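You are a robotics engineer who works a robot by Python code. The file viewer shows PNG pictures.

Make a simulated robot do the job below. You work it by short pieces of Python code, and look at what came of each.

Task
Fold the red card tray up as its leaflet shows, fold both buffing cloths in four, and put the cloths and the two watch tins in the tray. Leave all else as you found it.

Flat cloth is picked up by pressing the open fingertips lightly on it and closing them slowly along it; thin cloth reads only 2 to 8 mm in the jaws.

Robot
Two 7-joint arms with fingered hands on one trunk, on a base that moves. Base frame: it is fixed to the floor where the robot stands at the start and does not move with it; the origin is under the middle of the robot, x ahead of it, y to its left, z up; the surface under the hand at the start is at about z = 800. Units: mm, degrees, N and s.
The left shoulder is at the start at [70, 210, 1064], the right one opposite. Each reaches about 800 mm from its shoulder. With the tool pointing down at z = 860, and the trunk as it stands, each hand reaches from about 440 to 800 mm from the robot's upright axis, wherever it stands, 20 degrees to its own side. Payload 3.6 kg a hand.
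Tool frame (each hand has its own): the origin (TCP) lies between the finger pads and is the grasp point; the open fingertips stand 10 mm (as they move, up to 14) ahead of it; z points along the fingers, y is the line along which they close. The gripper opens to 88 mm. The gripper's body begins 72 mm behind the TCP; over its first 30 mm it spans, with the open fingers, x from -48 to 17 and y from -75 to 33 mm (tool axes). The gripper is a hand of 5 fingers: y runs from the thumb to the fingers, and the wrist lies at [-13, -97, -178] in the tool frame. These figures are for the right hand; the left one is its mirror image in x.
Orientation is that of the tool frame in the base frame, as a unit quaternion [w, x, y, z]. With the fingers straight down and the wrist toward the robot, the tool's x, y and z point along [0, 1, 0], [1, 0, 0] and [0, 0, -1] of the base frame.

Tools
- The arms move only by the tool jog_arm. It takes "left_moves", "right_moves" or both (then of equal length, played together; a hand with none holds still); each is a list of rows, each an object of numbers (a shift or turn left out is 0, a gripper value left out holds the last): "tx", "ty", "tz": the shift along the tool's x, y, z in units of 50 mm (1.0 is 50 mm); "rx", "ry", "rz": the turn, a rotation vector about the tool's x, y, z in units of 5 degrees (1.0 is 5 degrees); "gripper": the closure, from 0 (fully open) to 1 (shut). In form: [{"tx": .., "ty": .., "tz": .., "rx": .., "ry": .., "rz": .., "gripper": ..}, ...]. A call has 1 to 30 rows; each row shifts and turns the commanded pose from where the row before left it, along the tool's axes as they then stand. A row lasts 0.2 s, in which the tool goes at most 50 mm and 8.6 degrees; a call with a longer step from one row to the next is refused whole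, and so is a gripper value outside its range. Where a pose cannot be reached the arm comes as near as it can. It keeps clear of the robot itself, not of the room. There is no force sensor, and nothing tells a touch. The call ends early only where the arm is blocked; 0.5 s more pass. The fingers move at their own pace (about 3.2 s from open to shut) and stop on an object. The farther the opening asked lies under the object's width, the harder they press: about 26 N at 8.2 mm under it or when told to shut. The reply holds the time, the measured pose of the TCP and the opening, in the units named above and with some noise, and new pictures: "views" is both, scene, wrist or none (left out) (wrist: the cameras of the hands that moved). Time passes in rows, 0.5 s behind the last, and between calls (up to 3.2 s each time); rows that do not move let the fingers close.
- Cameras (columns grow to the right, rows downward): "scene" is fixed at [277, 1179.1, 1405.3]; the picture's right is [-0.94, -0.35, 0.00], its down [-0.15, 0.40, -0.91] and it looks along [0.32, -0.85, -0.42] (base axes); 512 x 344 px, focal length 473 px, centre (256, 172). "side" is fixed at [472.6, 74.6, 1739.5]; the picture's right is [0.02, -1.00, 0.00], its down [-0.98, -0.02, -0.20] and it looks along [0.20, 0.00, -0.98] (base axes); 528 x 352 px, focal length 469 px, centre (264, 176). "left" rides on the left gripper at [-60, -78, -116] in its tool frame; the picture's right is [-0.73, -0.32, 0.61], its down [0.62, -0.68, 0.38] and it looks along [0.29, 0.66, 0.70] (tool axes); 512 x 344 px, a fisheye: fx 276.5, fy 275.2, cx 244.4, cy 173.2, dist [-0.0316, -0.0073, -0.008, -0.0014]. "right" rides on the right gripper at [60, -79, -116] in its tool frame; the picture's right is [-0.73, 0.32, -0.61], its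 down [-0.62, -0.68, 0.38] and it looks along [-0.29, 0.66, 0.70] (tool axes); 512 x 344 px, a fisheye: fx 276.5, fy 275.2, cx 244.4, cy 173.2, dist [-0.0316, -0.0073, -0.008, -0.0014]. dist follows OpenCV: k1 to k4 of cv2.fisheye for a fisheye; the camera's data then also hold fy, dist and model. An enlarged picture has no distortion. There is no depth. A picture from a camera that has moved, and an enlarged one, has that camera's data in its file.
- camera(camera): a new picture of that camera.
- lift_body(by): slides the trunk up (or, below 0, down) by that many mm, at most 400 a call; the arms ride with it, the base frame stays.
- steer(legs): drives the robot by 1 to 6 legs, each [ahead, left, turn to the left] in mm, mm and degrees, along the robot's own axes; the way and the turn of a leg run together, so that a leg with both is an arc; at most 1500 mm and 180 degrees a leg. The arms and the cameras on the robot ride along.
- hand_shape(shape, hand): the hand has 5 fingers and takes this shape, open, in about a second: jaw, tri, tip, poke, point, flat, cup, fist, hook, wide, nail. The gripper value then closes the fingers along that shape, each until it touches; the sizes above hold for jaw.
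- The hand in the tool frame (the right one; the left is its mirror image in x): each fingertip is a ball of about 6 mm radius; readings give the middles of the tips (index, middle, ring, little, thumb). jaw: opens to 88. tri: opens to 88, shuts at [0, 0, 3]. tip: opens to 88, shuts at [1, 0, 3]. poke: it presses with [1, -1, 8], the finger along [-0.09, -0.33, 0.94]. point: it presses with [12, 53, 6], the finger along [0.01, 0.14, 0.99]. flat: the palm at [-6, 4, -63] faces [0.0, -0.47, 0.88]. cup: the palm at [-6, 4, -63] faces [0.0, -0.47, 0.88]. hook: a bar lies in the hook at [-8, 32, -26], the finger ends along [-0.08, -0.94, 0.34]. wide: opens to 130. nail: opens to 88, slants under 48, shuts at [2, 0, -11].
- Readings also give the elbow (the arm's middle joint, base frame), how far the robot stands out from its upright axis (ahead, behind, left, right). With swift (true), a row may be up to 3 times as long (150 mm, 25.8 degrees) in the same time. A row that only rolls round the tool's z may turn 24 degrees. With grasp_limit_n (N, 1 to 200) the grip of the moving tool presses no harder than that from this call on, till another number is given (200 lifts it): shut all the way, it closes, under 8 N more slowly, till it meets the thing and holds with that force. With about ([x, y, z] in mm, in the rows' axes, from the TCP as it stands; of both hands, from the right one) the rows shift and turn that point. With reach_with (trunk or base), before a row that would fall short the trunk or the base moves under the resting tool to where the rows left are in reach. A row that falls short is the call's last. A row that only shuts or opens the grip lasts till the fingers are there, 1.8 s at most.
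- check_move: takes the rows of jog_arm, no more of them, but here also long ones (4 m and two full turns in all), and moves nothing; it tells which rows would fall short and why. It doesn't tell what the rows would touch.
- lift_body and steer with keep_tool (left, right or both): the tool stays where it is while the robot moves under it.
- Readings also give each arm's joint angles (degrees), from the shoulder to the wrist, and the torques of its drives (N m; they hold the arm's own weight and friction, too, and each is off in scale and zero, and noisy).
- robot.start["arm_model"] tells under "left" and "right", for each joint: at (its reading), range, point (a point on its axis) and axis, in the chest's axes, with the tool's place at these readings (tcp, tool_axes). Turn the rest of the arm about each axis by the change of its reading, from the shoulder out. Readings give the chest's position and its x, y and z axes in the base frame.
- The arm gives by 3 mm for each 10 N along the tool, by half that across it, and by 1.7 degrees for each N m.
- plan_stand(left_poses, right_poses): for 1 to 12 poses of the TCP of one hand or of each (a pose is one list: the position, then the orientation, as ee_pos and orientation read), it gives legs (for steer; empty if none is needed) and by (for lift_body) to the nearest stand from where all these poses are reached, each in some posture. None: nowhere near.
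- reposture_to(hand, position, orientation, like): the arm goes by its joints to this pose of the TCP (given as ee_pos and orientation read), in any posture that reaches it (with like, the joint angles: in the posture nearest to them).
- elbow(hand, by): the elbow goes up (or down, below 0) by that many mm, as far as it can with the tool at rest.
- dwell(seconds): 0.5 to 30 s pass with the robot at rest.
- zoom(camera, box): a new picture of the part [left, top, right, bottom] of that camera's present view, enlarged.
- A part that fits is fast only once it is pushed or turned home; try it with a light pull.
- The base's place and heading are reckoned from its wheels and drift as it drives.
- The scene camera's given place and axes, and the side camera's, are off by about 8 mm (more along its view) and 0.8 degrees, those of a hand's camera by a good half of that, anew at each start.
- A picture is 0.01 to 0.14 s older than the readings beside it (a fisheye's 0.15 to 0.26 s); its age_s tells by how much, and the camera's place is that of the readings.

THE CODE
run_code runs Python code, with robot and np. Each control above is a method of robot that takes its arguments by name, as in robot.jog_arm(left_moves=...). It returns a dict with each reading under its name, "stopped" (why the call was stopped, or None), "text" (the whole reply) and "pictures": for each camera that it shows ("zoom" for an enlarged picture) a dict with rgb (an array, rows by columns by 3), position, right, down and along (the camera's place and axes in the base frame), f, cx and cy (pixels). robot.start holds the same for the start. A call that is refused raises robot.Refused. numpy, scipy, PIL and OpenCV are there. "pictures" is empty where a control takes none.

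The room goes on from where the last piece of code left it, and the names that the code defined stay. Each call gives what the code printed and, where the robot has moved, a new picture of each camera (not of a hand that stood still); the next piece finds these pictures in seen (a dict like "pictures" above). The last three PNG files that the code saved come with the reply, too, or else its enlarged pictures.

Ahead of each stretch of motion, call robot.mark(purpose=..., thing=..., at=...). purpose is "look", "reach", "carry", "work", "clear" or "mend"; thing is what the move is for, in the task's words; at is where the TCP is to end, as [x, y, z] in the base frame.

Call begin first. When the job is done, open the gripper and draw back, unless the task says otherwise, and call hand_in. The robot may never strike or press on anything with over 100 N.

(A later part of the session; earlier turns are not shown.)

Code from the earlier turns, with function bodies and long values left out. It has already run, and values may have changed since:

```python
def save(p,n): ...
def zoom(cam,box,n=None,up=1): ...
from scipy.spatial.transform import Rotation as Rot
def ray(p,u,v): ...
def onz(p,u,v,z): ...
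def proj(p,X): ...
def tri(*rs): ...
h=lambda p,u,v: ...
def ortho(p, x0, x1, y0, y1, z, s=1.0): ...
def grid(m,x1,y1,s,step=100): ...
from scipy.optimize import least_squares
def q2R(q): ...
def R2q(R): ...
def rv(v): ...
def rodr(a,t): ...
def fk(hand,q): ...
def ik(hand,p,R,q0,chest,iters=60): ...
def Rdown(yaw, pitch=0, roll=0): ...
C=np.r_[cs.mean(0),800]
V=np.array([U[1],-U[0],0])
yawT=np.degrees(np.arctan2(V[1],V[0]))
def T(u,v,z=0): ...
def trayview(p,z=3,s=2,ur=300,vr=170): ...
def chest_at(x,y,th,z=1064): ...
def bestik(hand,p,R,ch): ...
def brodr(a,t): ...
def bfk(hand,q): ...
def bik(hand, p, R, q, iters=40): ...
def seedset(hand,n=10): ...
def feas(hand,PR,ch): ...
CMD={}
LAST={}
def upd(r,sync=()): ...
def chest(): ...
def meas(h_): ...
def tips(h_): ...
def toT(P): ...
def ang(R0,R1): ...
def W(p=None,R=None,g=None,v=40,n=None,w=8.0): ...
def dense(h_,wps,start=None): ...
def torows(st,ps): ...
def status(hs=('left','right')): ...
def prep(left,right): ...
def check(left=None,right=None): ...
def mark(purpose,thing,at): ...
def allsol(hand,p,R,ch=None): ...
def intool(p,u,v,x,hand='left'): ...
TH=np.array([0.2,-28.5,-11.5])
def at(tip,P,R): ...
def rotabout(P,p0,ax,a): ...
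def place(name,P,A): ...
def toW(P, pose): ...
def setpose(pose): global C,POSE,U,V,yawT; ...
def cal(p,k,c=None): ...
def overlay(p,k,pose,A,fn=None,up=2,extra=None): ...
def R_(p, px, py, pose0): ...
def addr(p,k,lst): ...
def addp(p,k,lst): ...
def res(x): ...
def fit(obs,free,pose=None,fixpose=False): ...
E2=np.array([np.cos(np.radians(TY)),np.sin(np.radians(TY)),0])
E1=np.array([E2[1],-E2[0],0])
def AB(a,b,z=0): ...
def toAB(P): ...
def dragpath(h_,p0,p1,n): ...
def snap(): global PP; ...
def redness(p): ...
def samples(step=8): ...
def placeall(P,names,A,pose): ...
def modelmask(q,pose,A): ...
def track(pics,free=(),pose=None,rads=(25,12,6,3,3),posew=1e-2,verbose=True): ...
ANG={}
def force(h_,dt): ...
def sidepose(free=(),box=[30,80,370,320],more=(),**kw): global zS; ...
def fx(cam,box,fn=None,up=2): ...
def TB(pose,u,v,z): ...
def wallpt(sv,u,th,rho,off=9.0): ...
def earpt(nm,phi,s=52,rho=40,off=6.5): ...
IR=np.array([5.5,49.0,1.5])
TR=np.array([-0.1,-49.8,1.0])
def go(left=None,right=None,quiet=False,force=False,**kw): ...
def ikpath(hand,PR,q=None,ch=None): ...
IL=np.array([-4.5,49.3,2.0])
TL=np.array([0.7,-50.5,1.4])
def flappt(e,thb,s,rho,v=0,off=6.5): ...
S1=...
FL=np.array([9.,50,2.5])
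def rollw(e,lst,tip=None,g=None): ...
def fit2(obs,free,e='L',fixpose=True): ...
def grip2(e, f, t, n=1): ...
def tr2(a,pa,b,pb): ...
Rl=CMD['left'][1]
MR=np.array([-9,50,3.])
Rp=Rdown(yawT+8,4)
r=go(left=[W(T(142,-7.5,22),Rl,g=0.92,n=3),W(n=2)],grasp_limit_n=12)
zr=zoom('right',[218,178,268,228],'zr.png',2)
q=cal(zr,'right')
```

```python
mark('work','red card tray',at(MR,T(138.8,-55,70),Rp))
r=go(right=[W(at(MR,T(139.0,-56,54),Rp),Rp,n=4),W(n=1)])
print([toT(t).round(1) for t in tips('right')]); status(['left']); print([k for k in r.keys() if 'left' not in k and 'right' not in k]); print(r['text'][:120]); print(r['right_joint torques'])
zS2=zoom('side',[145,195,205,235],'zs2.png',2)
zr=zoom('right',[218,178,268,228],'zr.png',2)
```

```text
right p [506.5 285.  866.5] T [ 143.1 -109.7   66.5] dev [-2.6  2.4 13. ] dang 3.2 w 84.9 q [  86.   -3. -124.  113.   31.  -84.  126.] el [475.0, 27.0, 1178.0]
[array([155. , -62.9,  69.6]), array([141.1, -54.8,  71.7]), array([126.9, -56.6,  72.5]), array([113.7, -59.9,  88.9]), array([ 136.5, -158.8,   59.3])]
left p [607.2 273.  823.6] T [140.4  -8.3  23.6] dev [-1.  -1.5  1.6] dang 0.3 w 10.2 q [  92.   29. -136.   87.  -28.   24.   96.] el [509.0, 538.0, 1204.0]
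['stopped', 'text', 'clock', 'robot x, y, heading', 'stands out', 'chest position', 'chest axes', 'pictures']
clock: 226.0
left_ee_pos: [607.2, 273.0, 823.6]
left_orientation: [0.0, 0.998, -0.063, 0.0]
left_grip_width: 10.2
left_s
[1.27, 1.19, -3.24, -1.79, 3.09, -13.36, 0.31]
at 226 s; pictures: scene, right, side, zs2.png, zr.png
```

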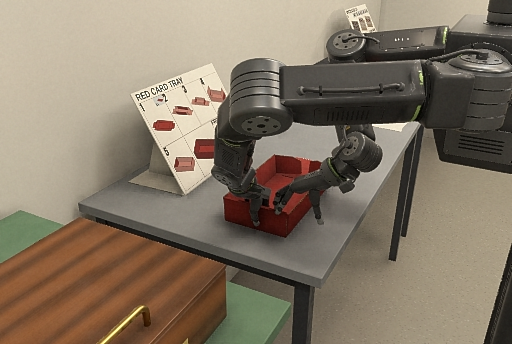

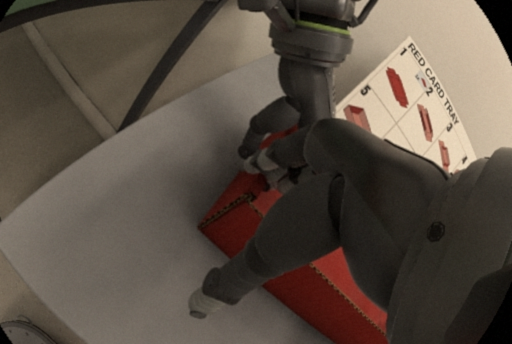

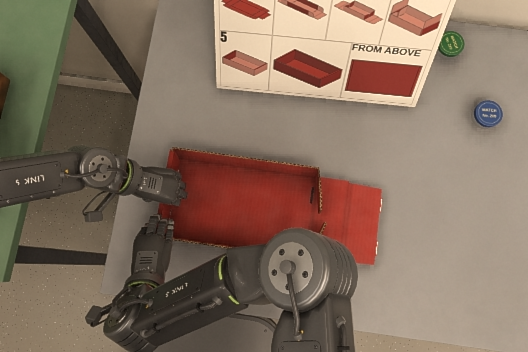

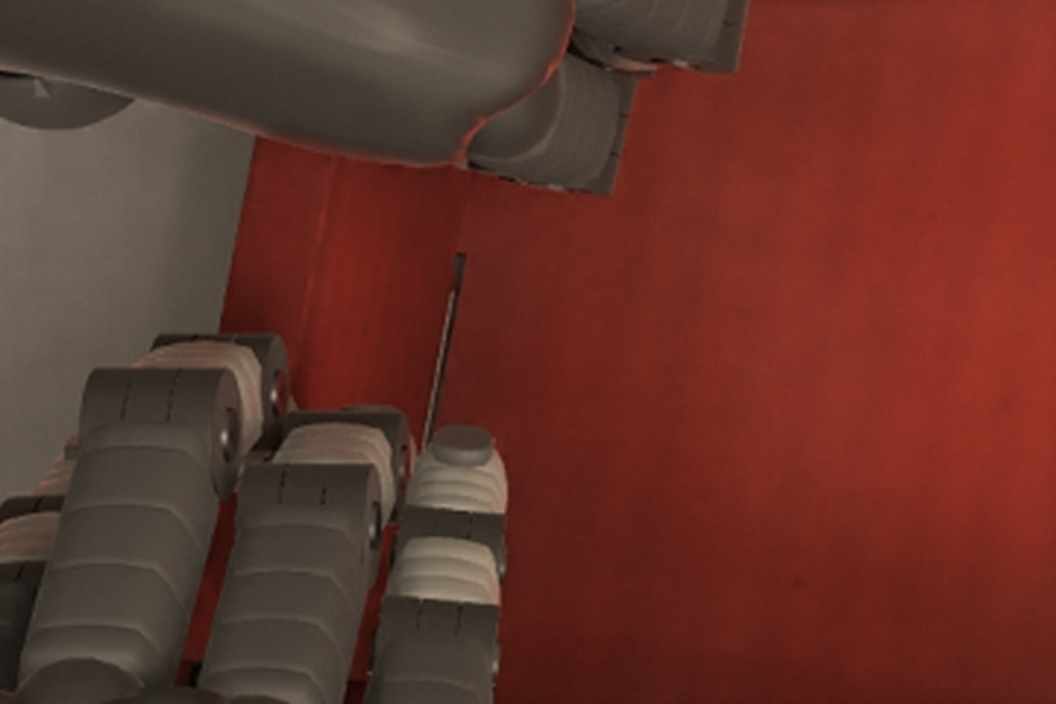

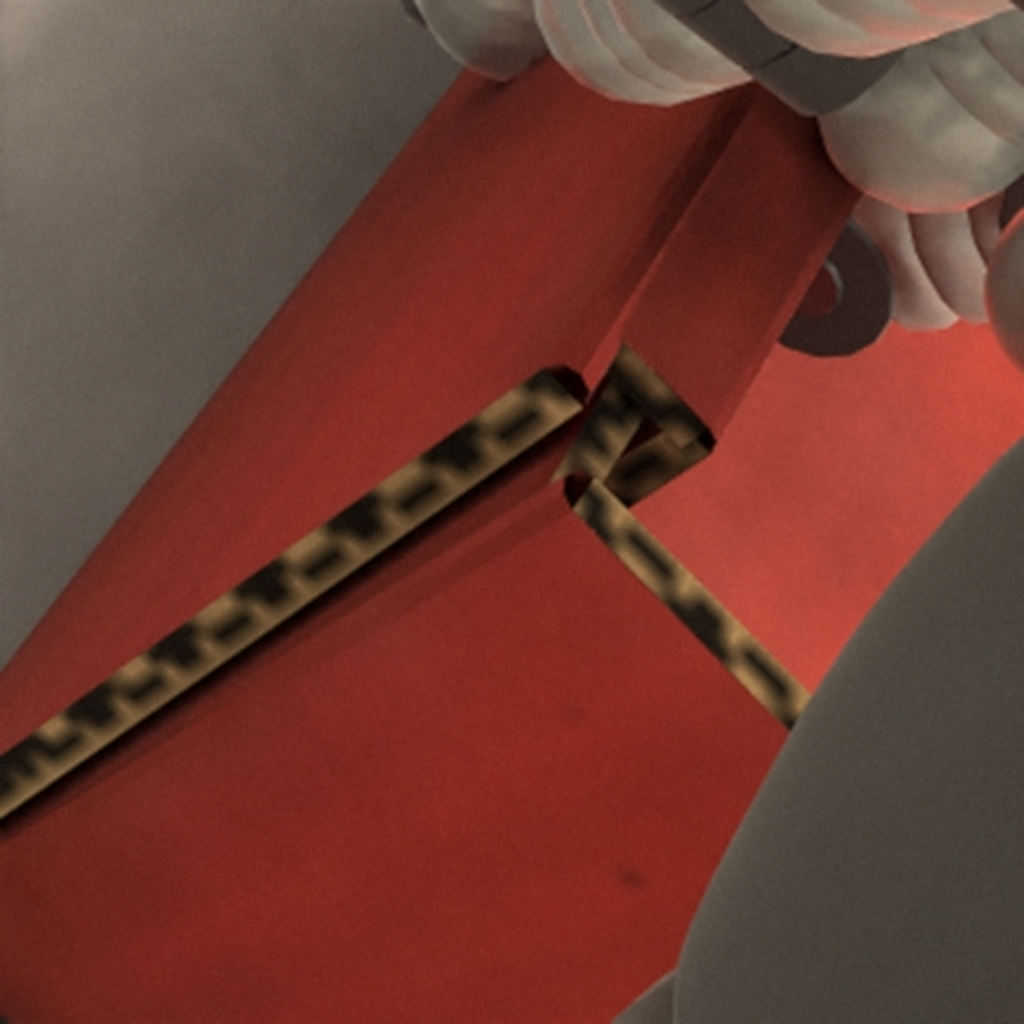

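```python
mark('clear','red card tray',at(MR,T(138,-56,84),Rp))
r=go(right=[W(at(MR,T(139.0,-56,70),Rp),Rp,n=3),W(at(MR,T(139.0,-56,84),Rp),Rp,n=2),W(n=1)],left=[W(n=4),W(T(141,-7.5,24),Rl,g=0.7,n=2)])
print([toT(t).round(1) for t in tips('left')]); print(r['right_joint torques'])
zS=zoom('side',[150,140,210,180],'zs.png',2)
zS2=zoom('side',[145,195,205,235],'zs2.png',2)
zr=zoom('right',[205,185,255,235],'zr.png',2)
```

```text
left p [608.2 271.7 824.3] T [139.2  -7.2  24.3] dev [ 0.1 -1.8  0.3] dang 0.3 w 24.2 q [  92.   29. -136.   88.  -28.   24.   96.] el [509.0, 538.0, 1208.0]
right p [509.4 281.9 884. ] T [ 140.3 -106.5   84. ] dev [ 0.3 -0.7  0.5] dang 0.2 w 81.8 q [  90.   -2. -122.  115.   37.  -81.  125.] el [477.0, 23.0, 1203.0]
[array([121.8, -12.8,  21.2]), array([122.2,   0.6,  21.5]), array([120.4,  15.8,  24.8]), array([120.2,  27.2,  34.3]), array([156. ,  -6.4,  22.2])]
[12.23, 1.11, 4.99, -1.11, -0.39, 0.01, 0.3]
at 229 s; pictures: scene, right, left, side, zs.png, zs2.png, zr.png
```

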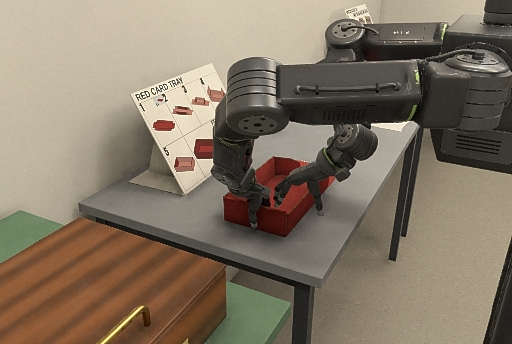

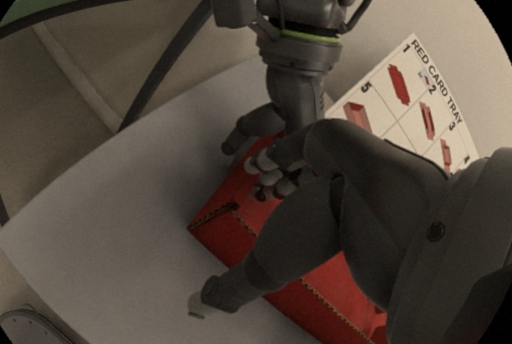

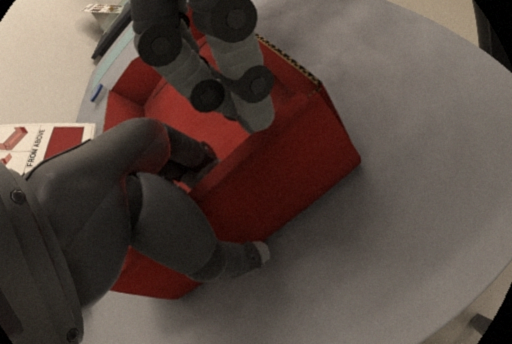

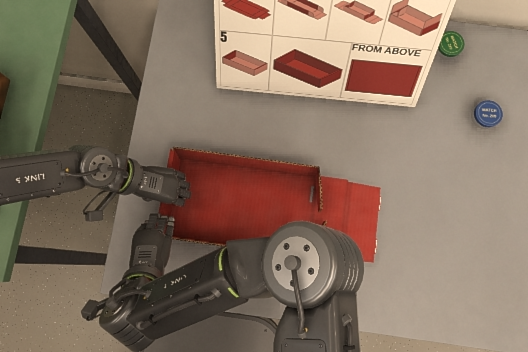

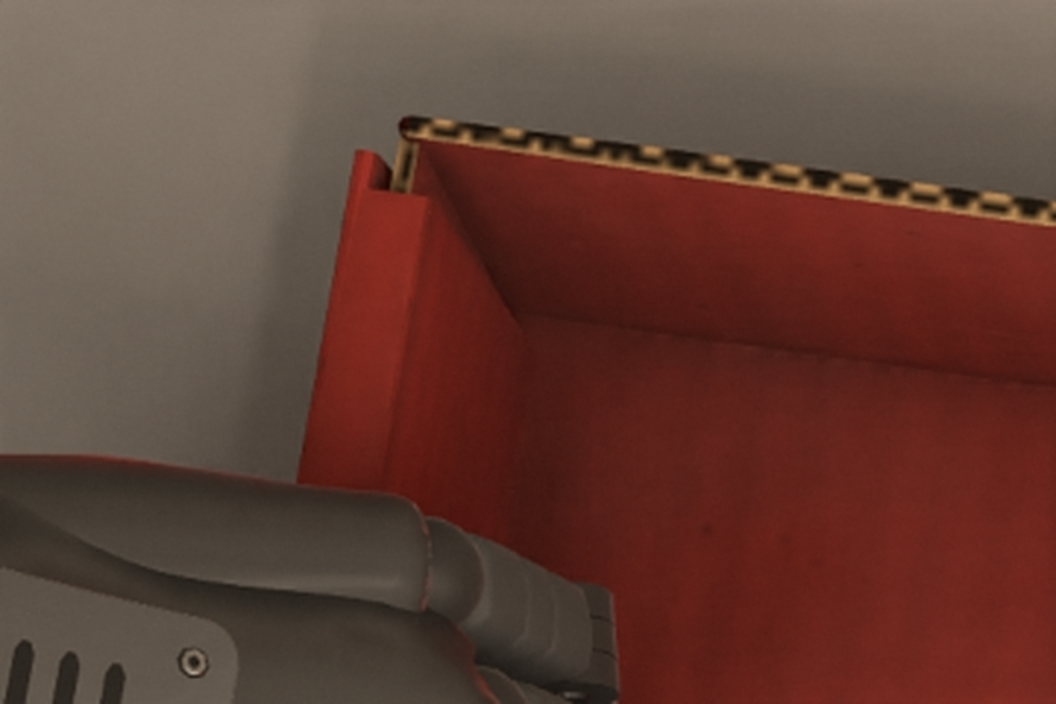

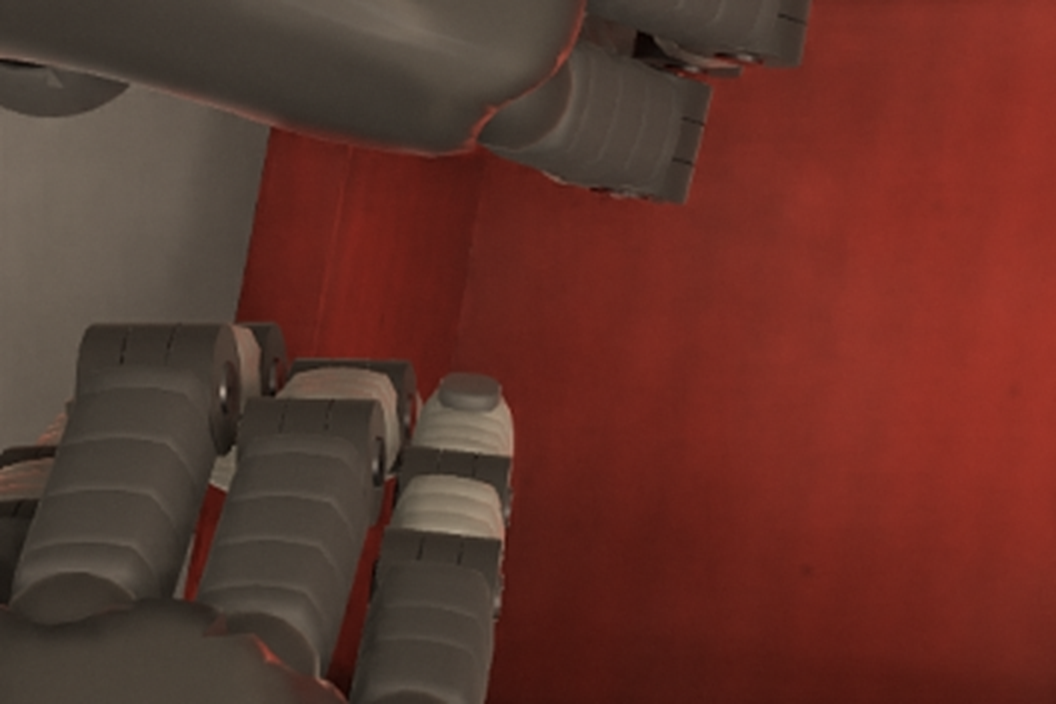

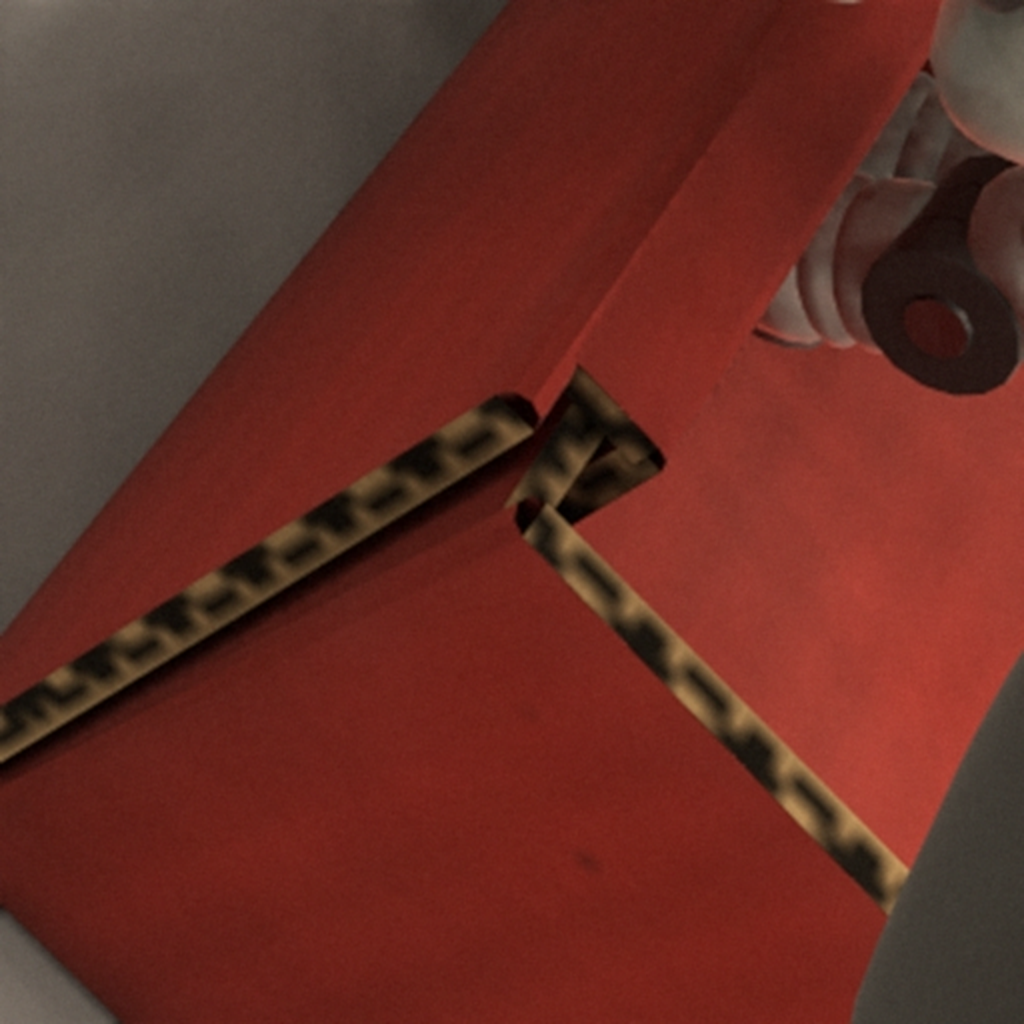

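```python
print(TH,FL,IL,TL,IR,TR)
for h_ in('left','right'): print([j['range'] for j in robot.start['arm_model'][h_]['joints']] if 'joints' in robot.start['arm_model'][h_] else robot.start['arm_model'][h_].keys())
zF=fx('side',[130,130,400,290],'zf.png',2)
```

```text
[  0.2 -28.5 -11.5] [ 9.  50.   2.5] [-4.5 49.3  2. ] [  0.7 -50.5   1.4] [ 5.5 49.   1.5] [ -0.1 -49.8   1. ]
dict_keys(['at', 'range', 'point', 'axis', 'slides', 'tcp', 'tool_axes'])
dict_keys(['at', 'range', 'point', 'axis', 'slides', 'tcp', 'tool_axes'])
at 231 s; pictures: zf.png
```

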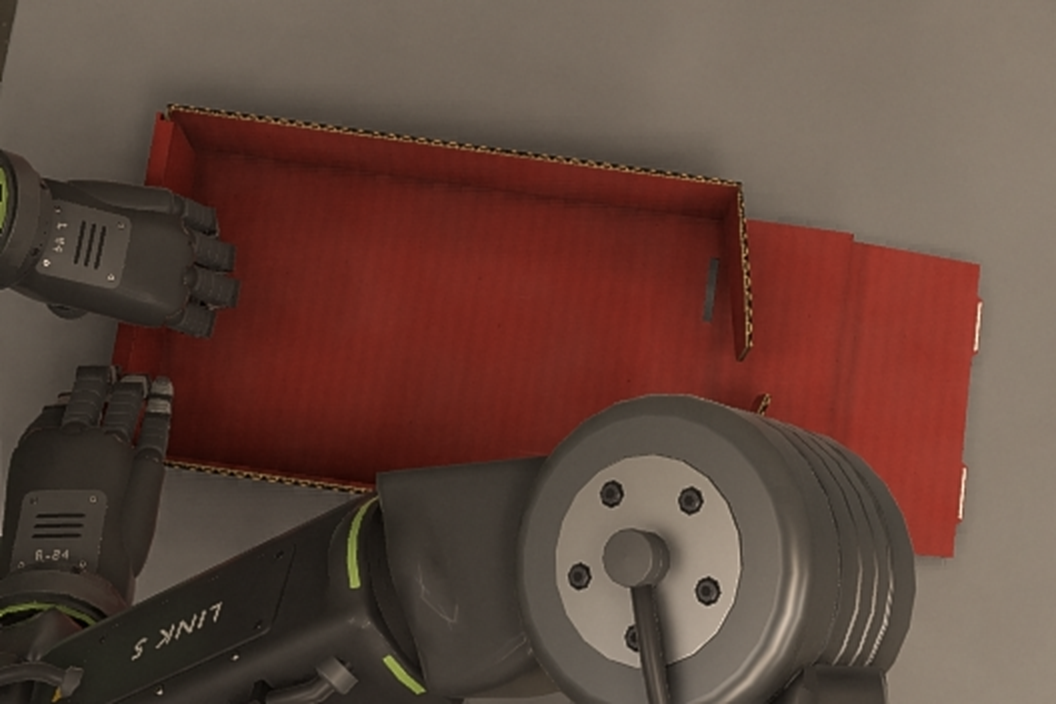

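```python
ANG.update(oL=89,sL=90,iL=90,wF=86,wN=86,eRF=80,eRN=70)
obs=[(zF,'side','floor',(-136.7,60,3),(709,258)),(zF,'side','floor',(-141,26.5,3),(712,322)),(zF,'side','iR',(-275.5,75.3,3),(979,265)),(zF,'side','iR',(-275.5,-75.3,3),(953,557)),(zF,'side','oR',(-208,82.5,3),(853,234)),
(zF,'side','wF',(142.5,143.5,1.5),(168,107)),(zF,'side','wF',(-142.5,143.5,1.5),(741,185))]
fit(obs,['wF'])
THR=TH*[-1,1,1]
def rightposes():
    RF=Rdown(yawT+72,21)
    P=[(at(THR,T(-300,0,20),RF),RF),(at(THR,T(-269,0,15),RF),RF)]
    for a_,b_,c_,d_ in S1[3::3]+S1[-1:]:
        R_=Rdown(yawT+72,d_); P.append((at(THR,flappt('R',a_,b_,c_),R_),R_))
    P.append((T(-288,-9,132),Rdown(yawT+90,8)))
    P+=[(w['p'],w['R']) for w in rollw('R',[(47,31,48,11),(68,54,48,23),(77,84,45,24)])+[grip2('R',(97,66),(172,36)),grip2('R',(121,32),(156,31))]]
    return P
ML=np.array([9.,50,3])
def leftposes():
    Rp_=Rdown(yawT-8,8)
    return [(T(10,-84,42),Rdown(yawT,0)),(T(10,84,42),Rdown(yawT,0)),(at(ML,T(-140,-55,72),Rp_),Rp_),(at(ML,T(-140,-55,72),Rdown(yawT-20,15)),Rdown(yawT-20,15))]
bx=np.array(LAST['robot x, y, heading'])
for dy in(0,60,120,180):
  for dx in(0,-50):
    b=np.r_[bx[:2],0]+dy*E1+dx*E2
    ch=chest_at(b[0],b[1],bx[2],1217)
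    print(dy,dx,'R',feas('right',rightposes(),ch)[0].round(),'L',feas('left',leftposes(),ch)[0].round())
```

```text
pose [600.3 128.5  -6.4] {'wF': 87.1} res [0.9 0.4 0.4 0.1 0.7 0.3 0.2]
0 0 R [17. 20. 23. 25. 25. 26. 10. 13. 14. 17. 20. 23.] L [ 9. 12.  1.  9.]
0 -50 R [12. 16. 19. 23. 25. 25.  8. 10. 10. 13. 16. 21.] L [13. 23.  4. 11.]
60 0 R [23. 25. 27. 27. 26. 26. 14. 17. 19. 21. 23. 25.] L [ 8. 13.  4. 14.]
60 -50 R [19. 21. 23. 26. 26. 26. 13. 15. 16. 18. 20. 23.] L [12. 16.  8. 14.]
120 0 R [27. 29. 30. 28. 27. 27. 19. 21. 23. 25. 26. 26.] L [ 6. 15.  7. 17.]
120 -50 R [24. 26. 27. 27. 26. 26. 17. 19. 21. 21. 23. 24.] L [11. 17.  8. 16.]
180 0 R [30. 32. 32. 29. 28. 28. 22. 24. 26. 27. 28. 28.] L [ 4. 19.  8. 17.]
180 -50 R [27. 29. 29. 28. 27. 27. 20. 22. 23. 24. 25. 25.] L [ 7. 20.  6. 17.]
at 231 s; pictures: none, as the robot has not moved
```

```python
RF=Rdown(yawT+72,21); RW=Rdown(yawT,0)
wr=[W(T(120,-106,112),Rdown(yawT+12,6),g=0.1,n=1),W(T(-60,-50,122),Rdown(yawT+48,15),g=0.4,n=5),W(at(THR,T(-172,-30,96),RF),RF,g=0.5,n=4),W(at(THR,T(-184,-29,72),RF),n=1),W(at(THR,T(-184,-28,48),RF),n=2),W(at(THR,T(-151,-24,46),RF),n=3)]
wl=[W(T(140,-7,28),Rl,g=0.6,n=1),W(T(138,-5,92),Rl,g=0.55,n=2),W(T(100,35,110),Rdown(yawT-62,0),g=0.55,n=4),W(T(14,85.3,96),RW,g=0.58,n=8),W(T(10,85.3,42),RW,g=0.7,n=3)]
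r=check(left=wl,right=wr)
D,n=prep(wl,wr)
ikpath('right',[(d[0],d[1]) for d in D['right'][::3]]); ikpath('left',[(d[0],d[1]) for d in D['left'][::3]])
```

```text
18 rows; left hand would fall short: row 8, 9, 10, 11, 12, 13, 14, 15 (row 8: joint 3, 7 at its end (1 is at the shoulder); short by 6.0 mm and 4.0 degrees; another posture of the arm reaches the last pose; with reach_with the robot looks for a place from which the rows are in reach)
left fingertips at the last pose, as now bent (base frame): [[705.0, 120.0, 839.0], [706.0, 134.0, 840.0], [709.0, 148.0, 843.0], [711.0, 161.0, 853.0], [666.0, 130.0, 839.0]]
right fingertips at the last pose, as now bent (base frame): [[587.0, 53.0, 860.0], [600.0, 49.0, 861.0], [613.0, 42.0, 863.0], [621.0, 30.0, 878.0], [553.0, -34.0, 827.0]]
   [ 120. -106.  112.] [ 107.   -7. -131.  122.   40.  -71.  137.] mg 10 [ 469.   44. 1287.]
   [ 12. -72. 118.] [  84.   43. -116.  133.   13.  -56.   86.] mg 11 [ 385. -195. 1177.]
   [-81. -43. 115.] [  90.   63. -122.  122.   35.  -12.   41.] mg 22 [ 298. -258. 1200.]
   [-143.  -21.   95.] [  82.   65. -115.  100.  -21.   29.   82.] mg 32 [ 287. -261. 1182.]
   [-155.  -19.   47.] [  68.   63. -105.   92.  -21.   32.   76.] mg 42 [ 288. -254. 1147.]
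   [-122.  -15.   45.] [  66.   60. -103.   93.  -25.   27.   81.] mg 44 [ 301. -246. 1138.]
   [140.  -7.  28.] [  81.   36. -116.   88.  -58.   33.  117.] mg 31 [ 494.  567. 1162.]
   [129.   5.  96.] [  87.   39. -112.   95.  -68.   35.  137.] mg 35 [ 492.  580. 1194.]
   [100.  35. 110.] [ 111.   19. -146.   97.  -43.    5.  151.] mg 1 [ 512.  489. 1298.]
   [ 68.  54. 105.] [  90.   27. -115.   97.   55.  -37.   53.] mg 32 [ 516.  519. 1205.]
   [ 36.  73. 100.] [  87.   16. -112.   90.   47.  -54.   80.] mg 27 [ 525.  465. 1191.]
   [13. 85. 78.] [  87.    5. -117.   80.   50.  -60.   96.] mg 21 [ 524.  407. 1188.]
at 233 s; pictures: scene, side
```

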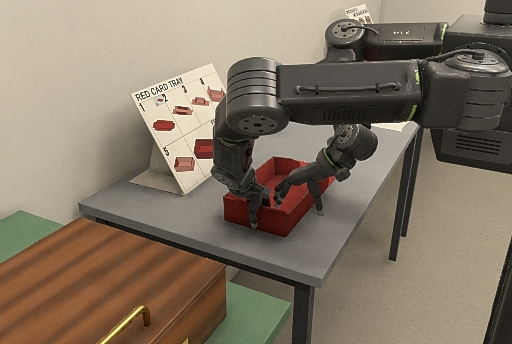

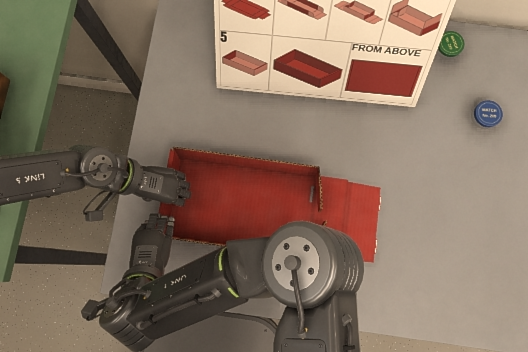

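```python
def sol(h_,p,R,q0,ch=None,it=60):
    cp,cR=ch or chest(); q,mg,el=bik(h_,(cR.T@(p-cp))[None],(cR.T@R)[None],np.array([q0],float),it); return q[0],mg[0]
def jpath(h_,q0,q1,p0,p1,n,g=None,ch=None,R1=None):
    # orientation from joint interpolation, position on a straight line
    cp,cR=ch or chest(); ts=np.arange(1,n+1)/n
    pp,RR,_,_=bfk(h_,np.array([q0+(q1-q0)*t for t in ts]))
    out=[W(np.array(p0)+(np.array(p1)-p0)*t,cR@R_,n=1,g=g) for t,R_ in zip(ts,RR)]
    if R1 is not None: out[-1]['R']=R1
    return out,pp@cR.T+cp
q0=np.array(LAST['left_joint angles'],float)
qa,_=sol('left',T(138,-5,95),Rl,q0,it=6); qb,_=sol('left',T(14,85.3,98),RW,[87,10,-115,85,45,-58,90]); print(qa.round(),qb.round())
jp,pp=jpath('left',qa,qb,T(138,-5,95),T(14,85.3,98),12,g=0.58,R1=RW); print(toT(pp).round().tolist()); print([np.round(w['R'][:,2],2).tolist() for w in jp])
wl=[W(T(140,-7,30),Rl,g=0.6,n=1),W(T(138,-5,95),Rl,g=0.55,n=2)]+jp+[W(T(10,85.3,42),RW,g=0.7,n=3)]
r=check(left=wl,right=wr)
```

```text
[ 103.   30. -138.   95.  -28.   26.  103.] [  91.    6. -118.   82.   53.  -60.   96.]
[[106.0, 16.0, 104.0], [78.0, 37.0, 113.0], [56.0, 57.0, 122.0], [38.0, 76.0, 129.0], [25.0, 93.0, 134.0], [16.0, 107.0, 136.0], [11.0, 117.0, 135.0], [9.0, 122.0, 131.0], [8.0, 122.0, 125.0], [10.0, 116.0, 116.0], [12.0, 104.0, 107.0], [14.0, 85.0, 98.0]]
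[[0.03, -0.09, -1.0], [0.06, -0.16, -0.99], [0.1, -0.21, -0.97], [0.14, -0.25, -0.96], [0.17, -0.26, -0.95], [0.19, -0.26, -0.95], [0.2, -0.24, -0.95], [0.2, -0.21, -0.96], [0.18, -0.17, -0.97], [0.14, -0.12, -0.98], [0.08, -0.06, -1.0], [0.0, 0.0, -1.0]]
30 rows; every row is in reach
left fingertips at the last pose, as now bent (base frame): [[705.0, 120.0, 839.0], [706.0, 134.0, 839.0], [709.0, 148.0, 842.0], [711.0, 161.0, 852.0], [667.0, 129.0, 839.0]]
right fingertips at the last pose, as now bent (base frame): [[587.0, 53.0, 860.0], [600.0, 49.0, 861.0], [613.0, 42.0, 863.0], [621.0, 30.0, 878.0], [553.0, -34.0, 827.0]]
at 235 s; pictures: scene, side
```

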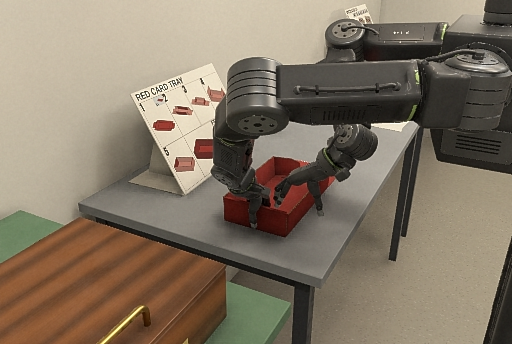

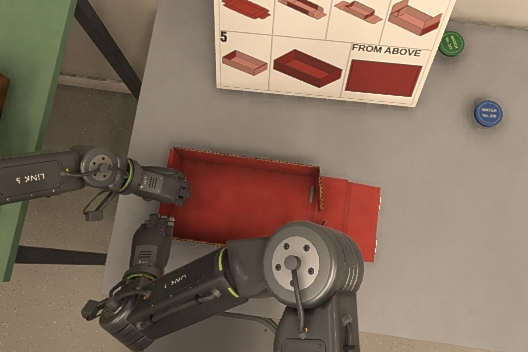

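```python
mark('reach','red card tray: right end',at(THR,T(-184,-28,48),RF))
upd(robot.hand_shape(shape='nail',hand='right')); CMD['right'][2]=0.
jp,pp=jpath('left',qa,qb,T(138,-5,95),T(14,85.3,98),15,g=0.6,R1=RW)
for w in jp: w['w']=8.5
wl=[W(T(140,-7,30),Rl,g=0.6,n=1),W(T(138,-5,95),Rl,g=0.58,n=2)]+jp+[W(T(10,85.3,42),RW,g=0.75,n=3),W(g=0.95,n=2),W(g=1.0,n=2)]
wr=[W(T(120,-106,112),Rdown(yawT+12,6),g=0.1,n=2),W(T(-60,-50,122),Rdown(yawT+48,15),g=0.4,n=8),W(at(THR,T(-172,-30,96),RF),RF,g=0.5,n=7),W(at(THR,T(-184,-29,72),RF),n=2),W(at(THR,T(-184,-28,48),RF),n=3),W(at(THR,T(-176,-27,47),RF),n=3),W(at(THR,T(-151,-24,46),RF),n=3)]
print([len(dense(h_,w)) for h_,w in(('left',wl),('right',wr))])
go(left=wl,right=wr,grasp_limit_n=22)
print([toT(t).round(1) for t in tips('right')]);print([toT(t).round(1) for t in tips('left')])
zF=fx('side',[130,110,430,310],'zf.png',2)
zc=fx('scene',[205,135,365,245],'zc.png',2)
```

```text
[25, 28]
left p [686.8 127.  842.1] T [ 8.2 86.1 42.1] dev [ 0.6 -1.9  0.1] dang 0.1 w 0.3 q [  82.    4. -117.   76.   46.  -58.   96.] el [518.0, 400.0, 1160.0]
right p [572.3   8.6 844.7] T [-122.2  -14.4   44.7] dev [ 0.2 -0.5 -0.8] dang 0.3 w 43.7 q [  80.   57. -122.   94.   -2.   25.   64.] el [323.0, -241.0, 1169.0]
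[array([-101.5,   -7. ,   64.9]), array([-140.6,  -13. ,   81.4]), array([-150.3,   -1.2,   86.6]), array([-155.9,    6.6,   89.7]), array([-150.4,  -23.5,   45.6])]
[array([ 3.1, 90. , 39.3]), array([17.2, 89.7, 40.3]), array([30.7, 88.6, 41.6]), array([44.6, 89.4, 51.9]), array([ 7.7, 80.9, 40.1])]
at 244 s; pictures: scene, right, left, side, zf.png, zc.png
```

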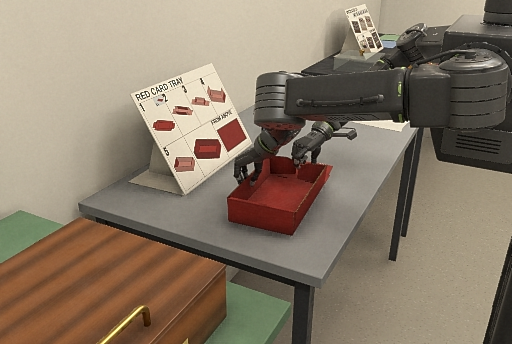

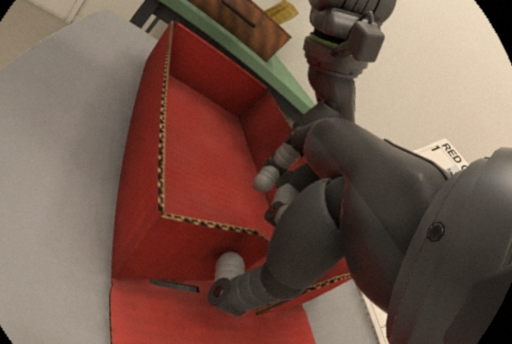

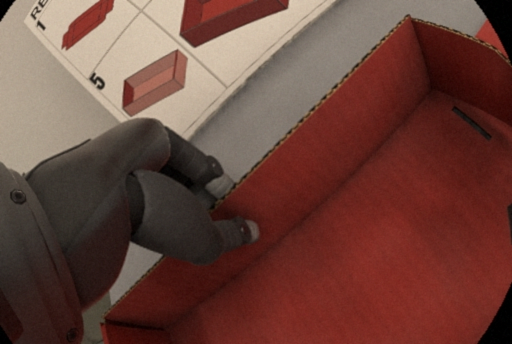

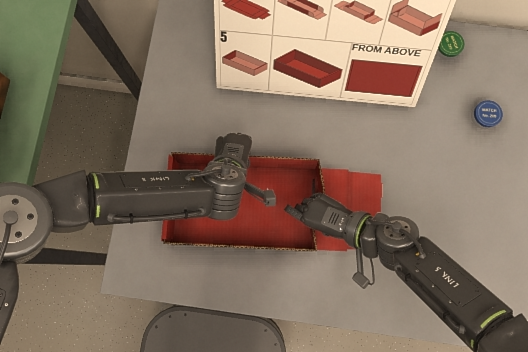

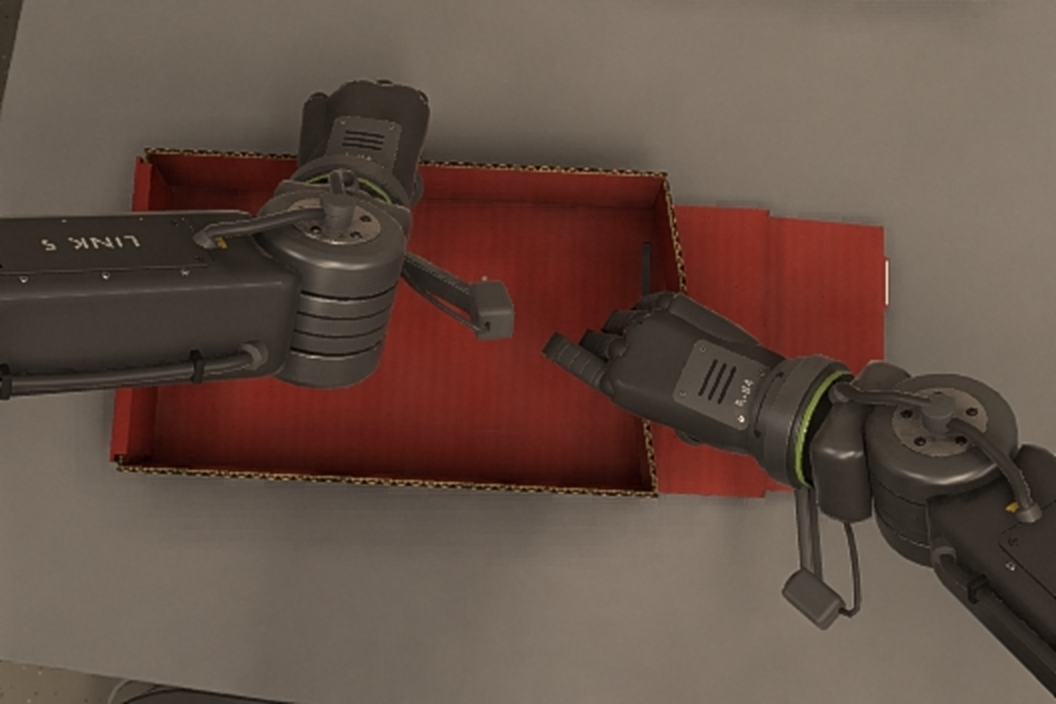

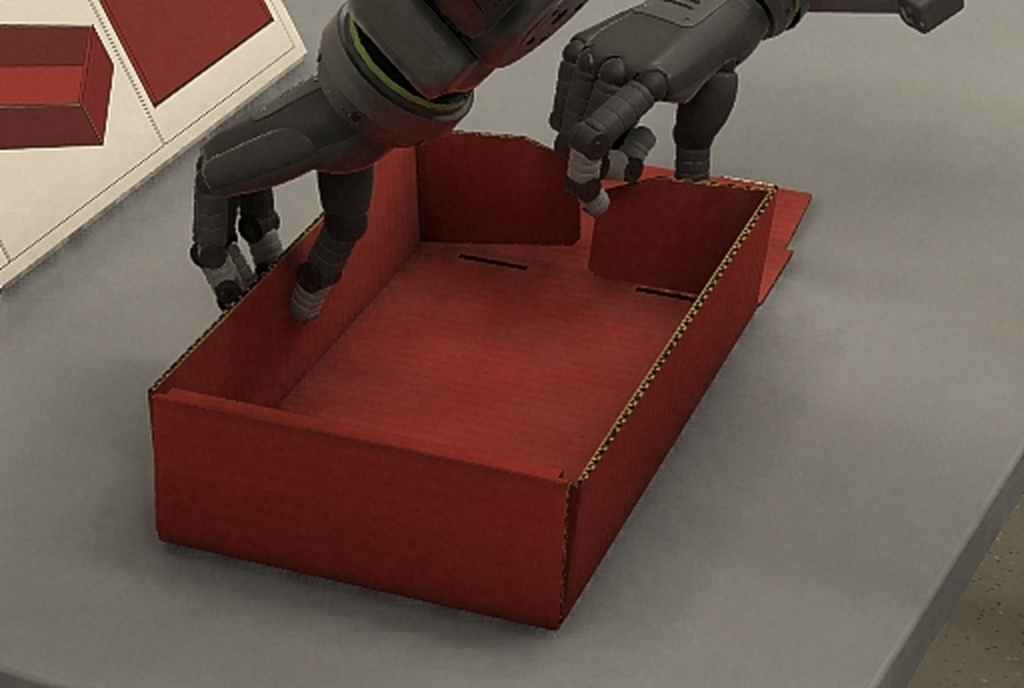

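```python
def fit6(obs,free=(),x0=None):
    rs=[(ray(cal(p,k),px/2,py/2),n_,np.array([Pf],float)) for p,k,n_,Pf,(px,py) in obs]
    def Wp(P,x):
        R_=rv([0,0,x[2]])@rv([x[4],x[5],0]); return np.array([x[0],x[1],800+x[3]])+np.c_[P[:,1],P[:,0],P[:,2]]@R_.T
    def f(x):
        A=dict(ANG);A.update(zip(free,x[6:]));out=[]
        for (o,d),n_,Pf in rs:
            e=Wp(place(n_,Pf,A),x)[0]-o; out+=list(e-d*(e@d))
        return np.r_[out,(x[6:]-[ANG[n_] for n_ in free])*0.02]
    s=least_squares(f,np.r_[POSE,0.1,0.1,0.1,[ANG[n_] for n_ in free]],loss='soft_l1'); x=s.x
    print('x,y,yaw,z,rot(v),rot(u)',x[:6].round(1),dict(zip(free,x[6:].round(1).tolist())),'res',np.linalg.norm(s.fun[:3*len(rs)].reshape(-1,3),axis=1).round(1))
    print('corner z',(Wp(np.array([[146,82,0],[146,-82,0],[-146,82,0],[-146,-82,0],[-276,0,0.]]),x)[:,2]-800).round(1))
    ANG.update(zip(free,x[6:])); return x,(lambda n_,P: Wp(place(n_,np.array([P],float),ANG),x)[0])
obs=[(zF,'side','wF',(142.5,143.5,1.5),(147,151)),(zF,'side','wF',(-142.5,143.5,1.5),(667,174)),(zF,'side','wN',(142.5,-143.5,1.5),(118,467)),(zF,'side','wN',(-142.5,-143.5,1.5),(657,495)),
(zF,'side','iR',(-275.5,75.3,3),(884,227)),(zF,'side','oR',(-208,82.5,3),(769,211)),(zF,'side','oR',(-208,-82.5,3),(763,497)),
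(zc,'scene','wN',(142.5,-143.5,1.5),(577,483)),(zc,'scene','wN',(-142.5,-143.5,1.5),(774,187)),(zc,'scene','wF',(142.5,143.5,1.5),(152,391)),(zc,'scene','floor',(146,-82.5,0),(558,628)),(zc,'scene','floor',(146,82.5,0),(160,541)),(zc,'scene','iR',(-275.5,-75.3,3),(812,195)),(zc,'scene','oR',(-208,-82.5,3),(793,251)),
(zc,'scene','floor',(-139,60,3),(459,256)),(zc,'scene','floor',(-139,26.5,3),(526,268)),(zc,'scene','floor',(-139,-26.5,3),(637,289))]
x6,PW=fit6(obs,['wF','wN','oR'])
```

```text
x,y,yaw,z,rot(v),rot(u) [602.8 121.6  -1.3   0.2  -0.1  -0.5] {'wF': 87.6, 'wN': 87.2, 'oR': -0.1} res [0.7 0.5 0.1 1.2 0.1 1.2 0.4 1.  1.  0.3 2.3 1.3 0.3 0.2 0.4 0.8 0.1]
corner z [ 0.6 -0.8  1.2 -0.2  0.7]
at 244 s; pictures: none, as the robot has not moved
```

```python
setpose([602.8,121.6,-1.3]); ANG['oR']=0
pL,RL=CMD['left'][0].copy(),CMD['left'][1].copy()
pr=CMD['right'][0].copy()
Rz=rv([0,0,-6]); Cn=pL+Rz@(C-pL); setpose([Cn[0],Cn[1],-7.3]); print(POSE)
def tiltL(th):
    Rt=Rot.from_rotvec(-np.radians(th)*V).as_matrix(); piv=T(147,0,0)
    return piv+Rt@(pL-piv), Rt@Rz@RL
print(toT(tiltL(4.5)[0]),toT(pL))
RF=Rdown(yawT+72,21)
wr=[W(pr+[0,-8,14],n=1),W(pr+[0,-22,42],n=1),W(at(THR,T(-250,-12,92),RF),RF,n=2),W(at(THR,T(-300,0,70),RF),n=2),W(at(THR,T(-304,0,35),RF),n=2),W(at(THR,T(-300,0,16),RF),n=2)]
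wl=[W(n=3),W(*tiltL(1.0),n=3),W(*tiltL(4.5),n=3)]
mark('work','red card tray: right end wall',wr[-1]['p'])
go(left=wl,right=wr)
zF=fx('side',[130,110,430,310],'zf.png',2)
zc=fx('scene',[205,135,365,245],'zc.png',2)
zr=fx('right',[60,60,340,340],'zr.png',2)
```

```text
[602.5 130.4  -7.3]
[12.9 83.2 52.7] [ 9.1 83.2 42. ]
left p [687.  130.9 852.6] T [11.3 83.7 52.6] dev [ 0.3 -1.6 -0.1] dang 0.4 w 0.0 q [  83.    9. -116.   80.   43.  -52.   94.] el [521.0, 428.0, 1167.0]
right p [ 577.1 -139.5  815. ] T [-270.9    9.1   15. ] dev [-0.2 -0.2 -0.5] dang 0.5 w 44.6 q [  70.   58. -116.   64.   -1.   54.   57.] el [307.0, -244.0, 1144.0]
at 246 s; pictures: scene, right, left, side, zf.png, zc.png, zr.png
```

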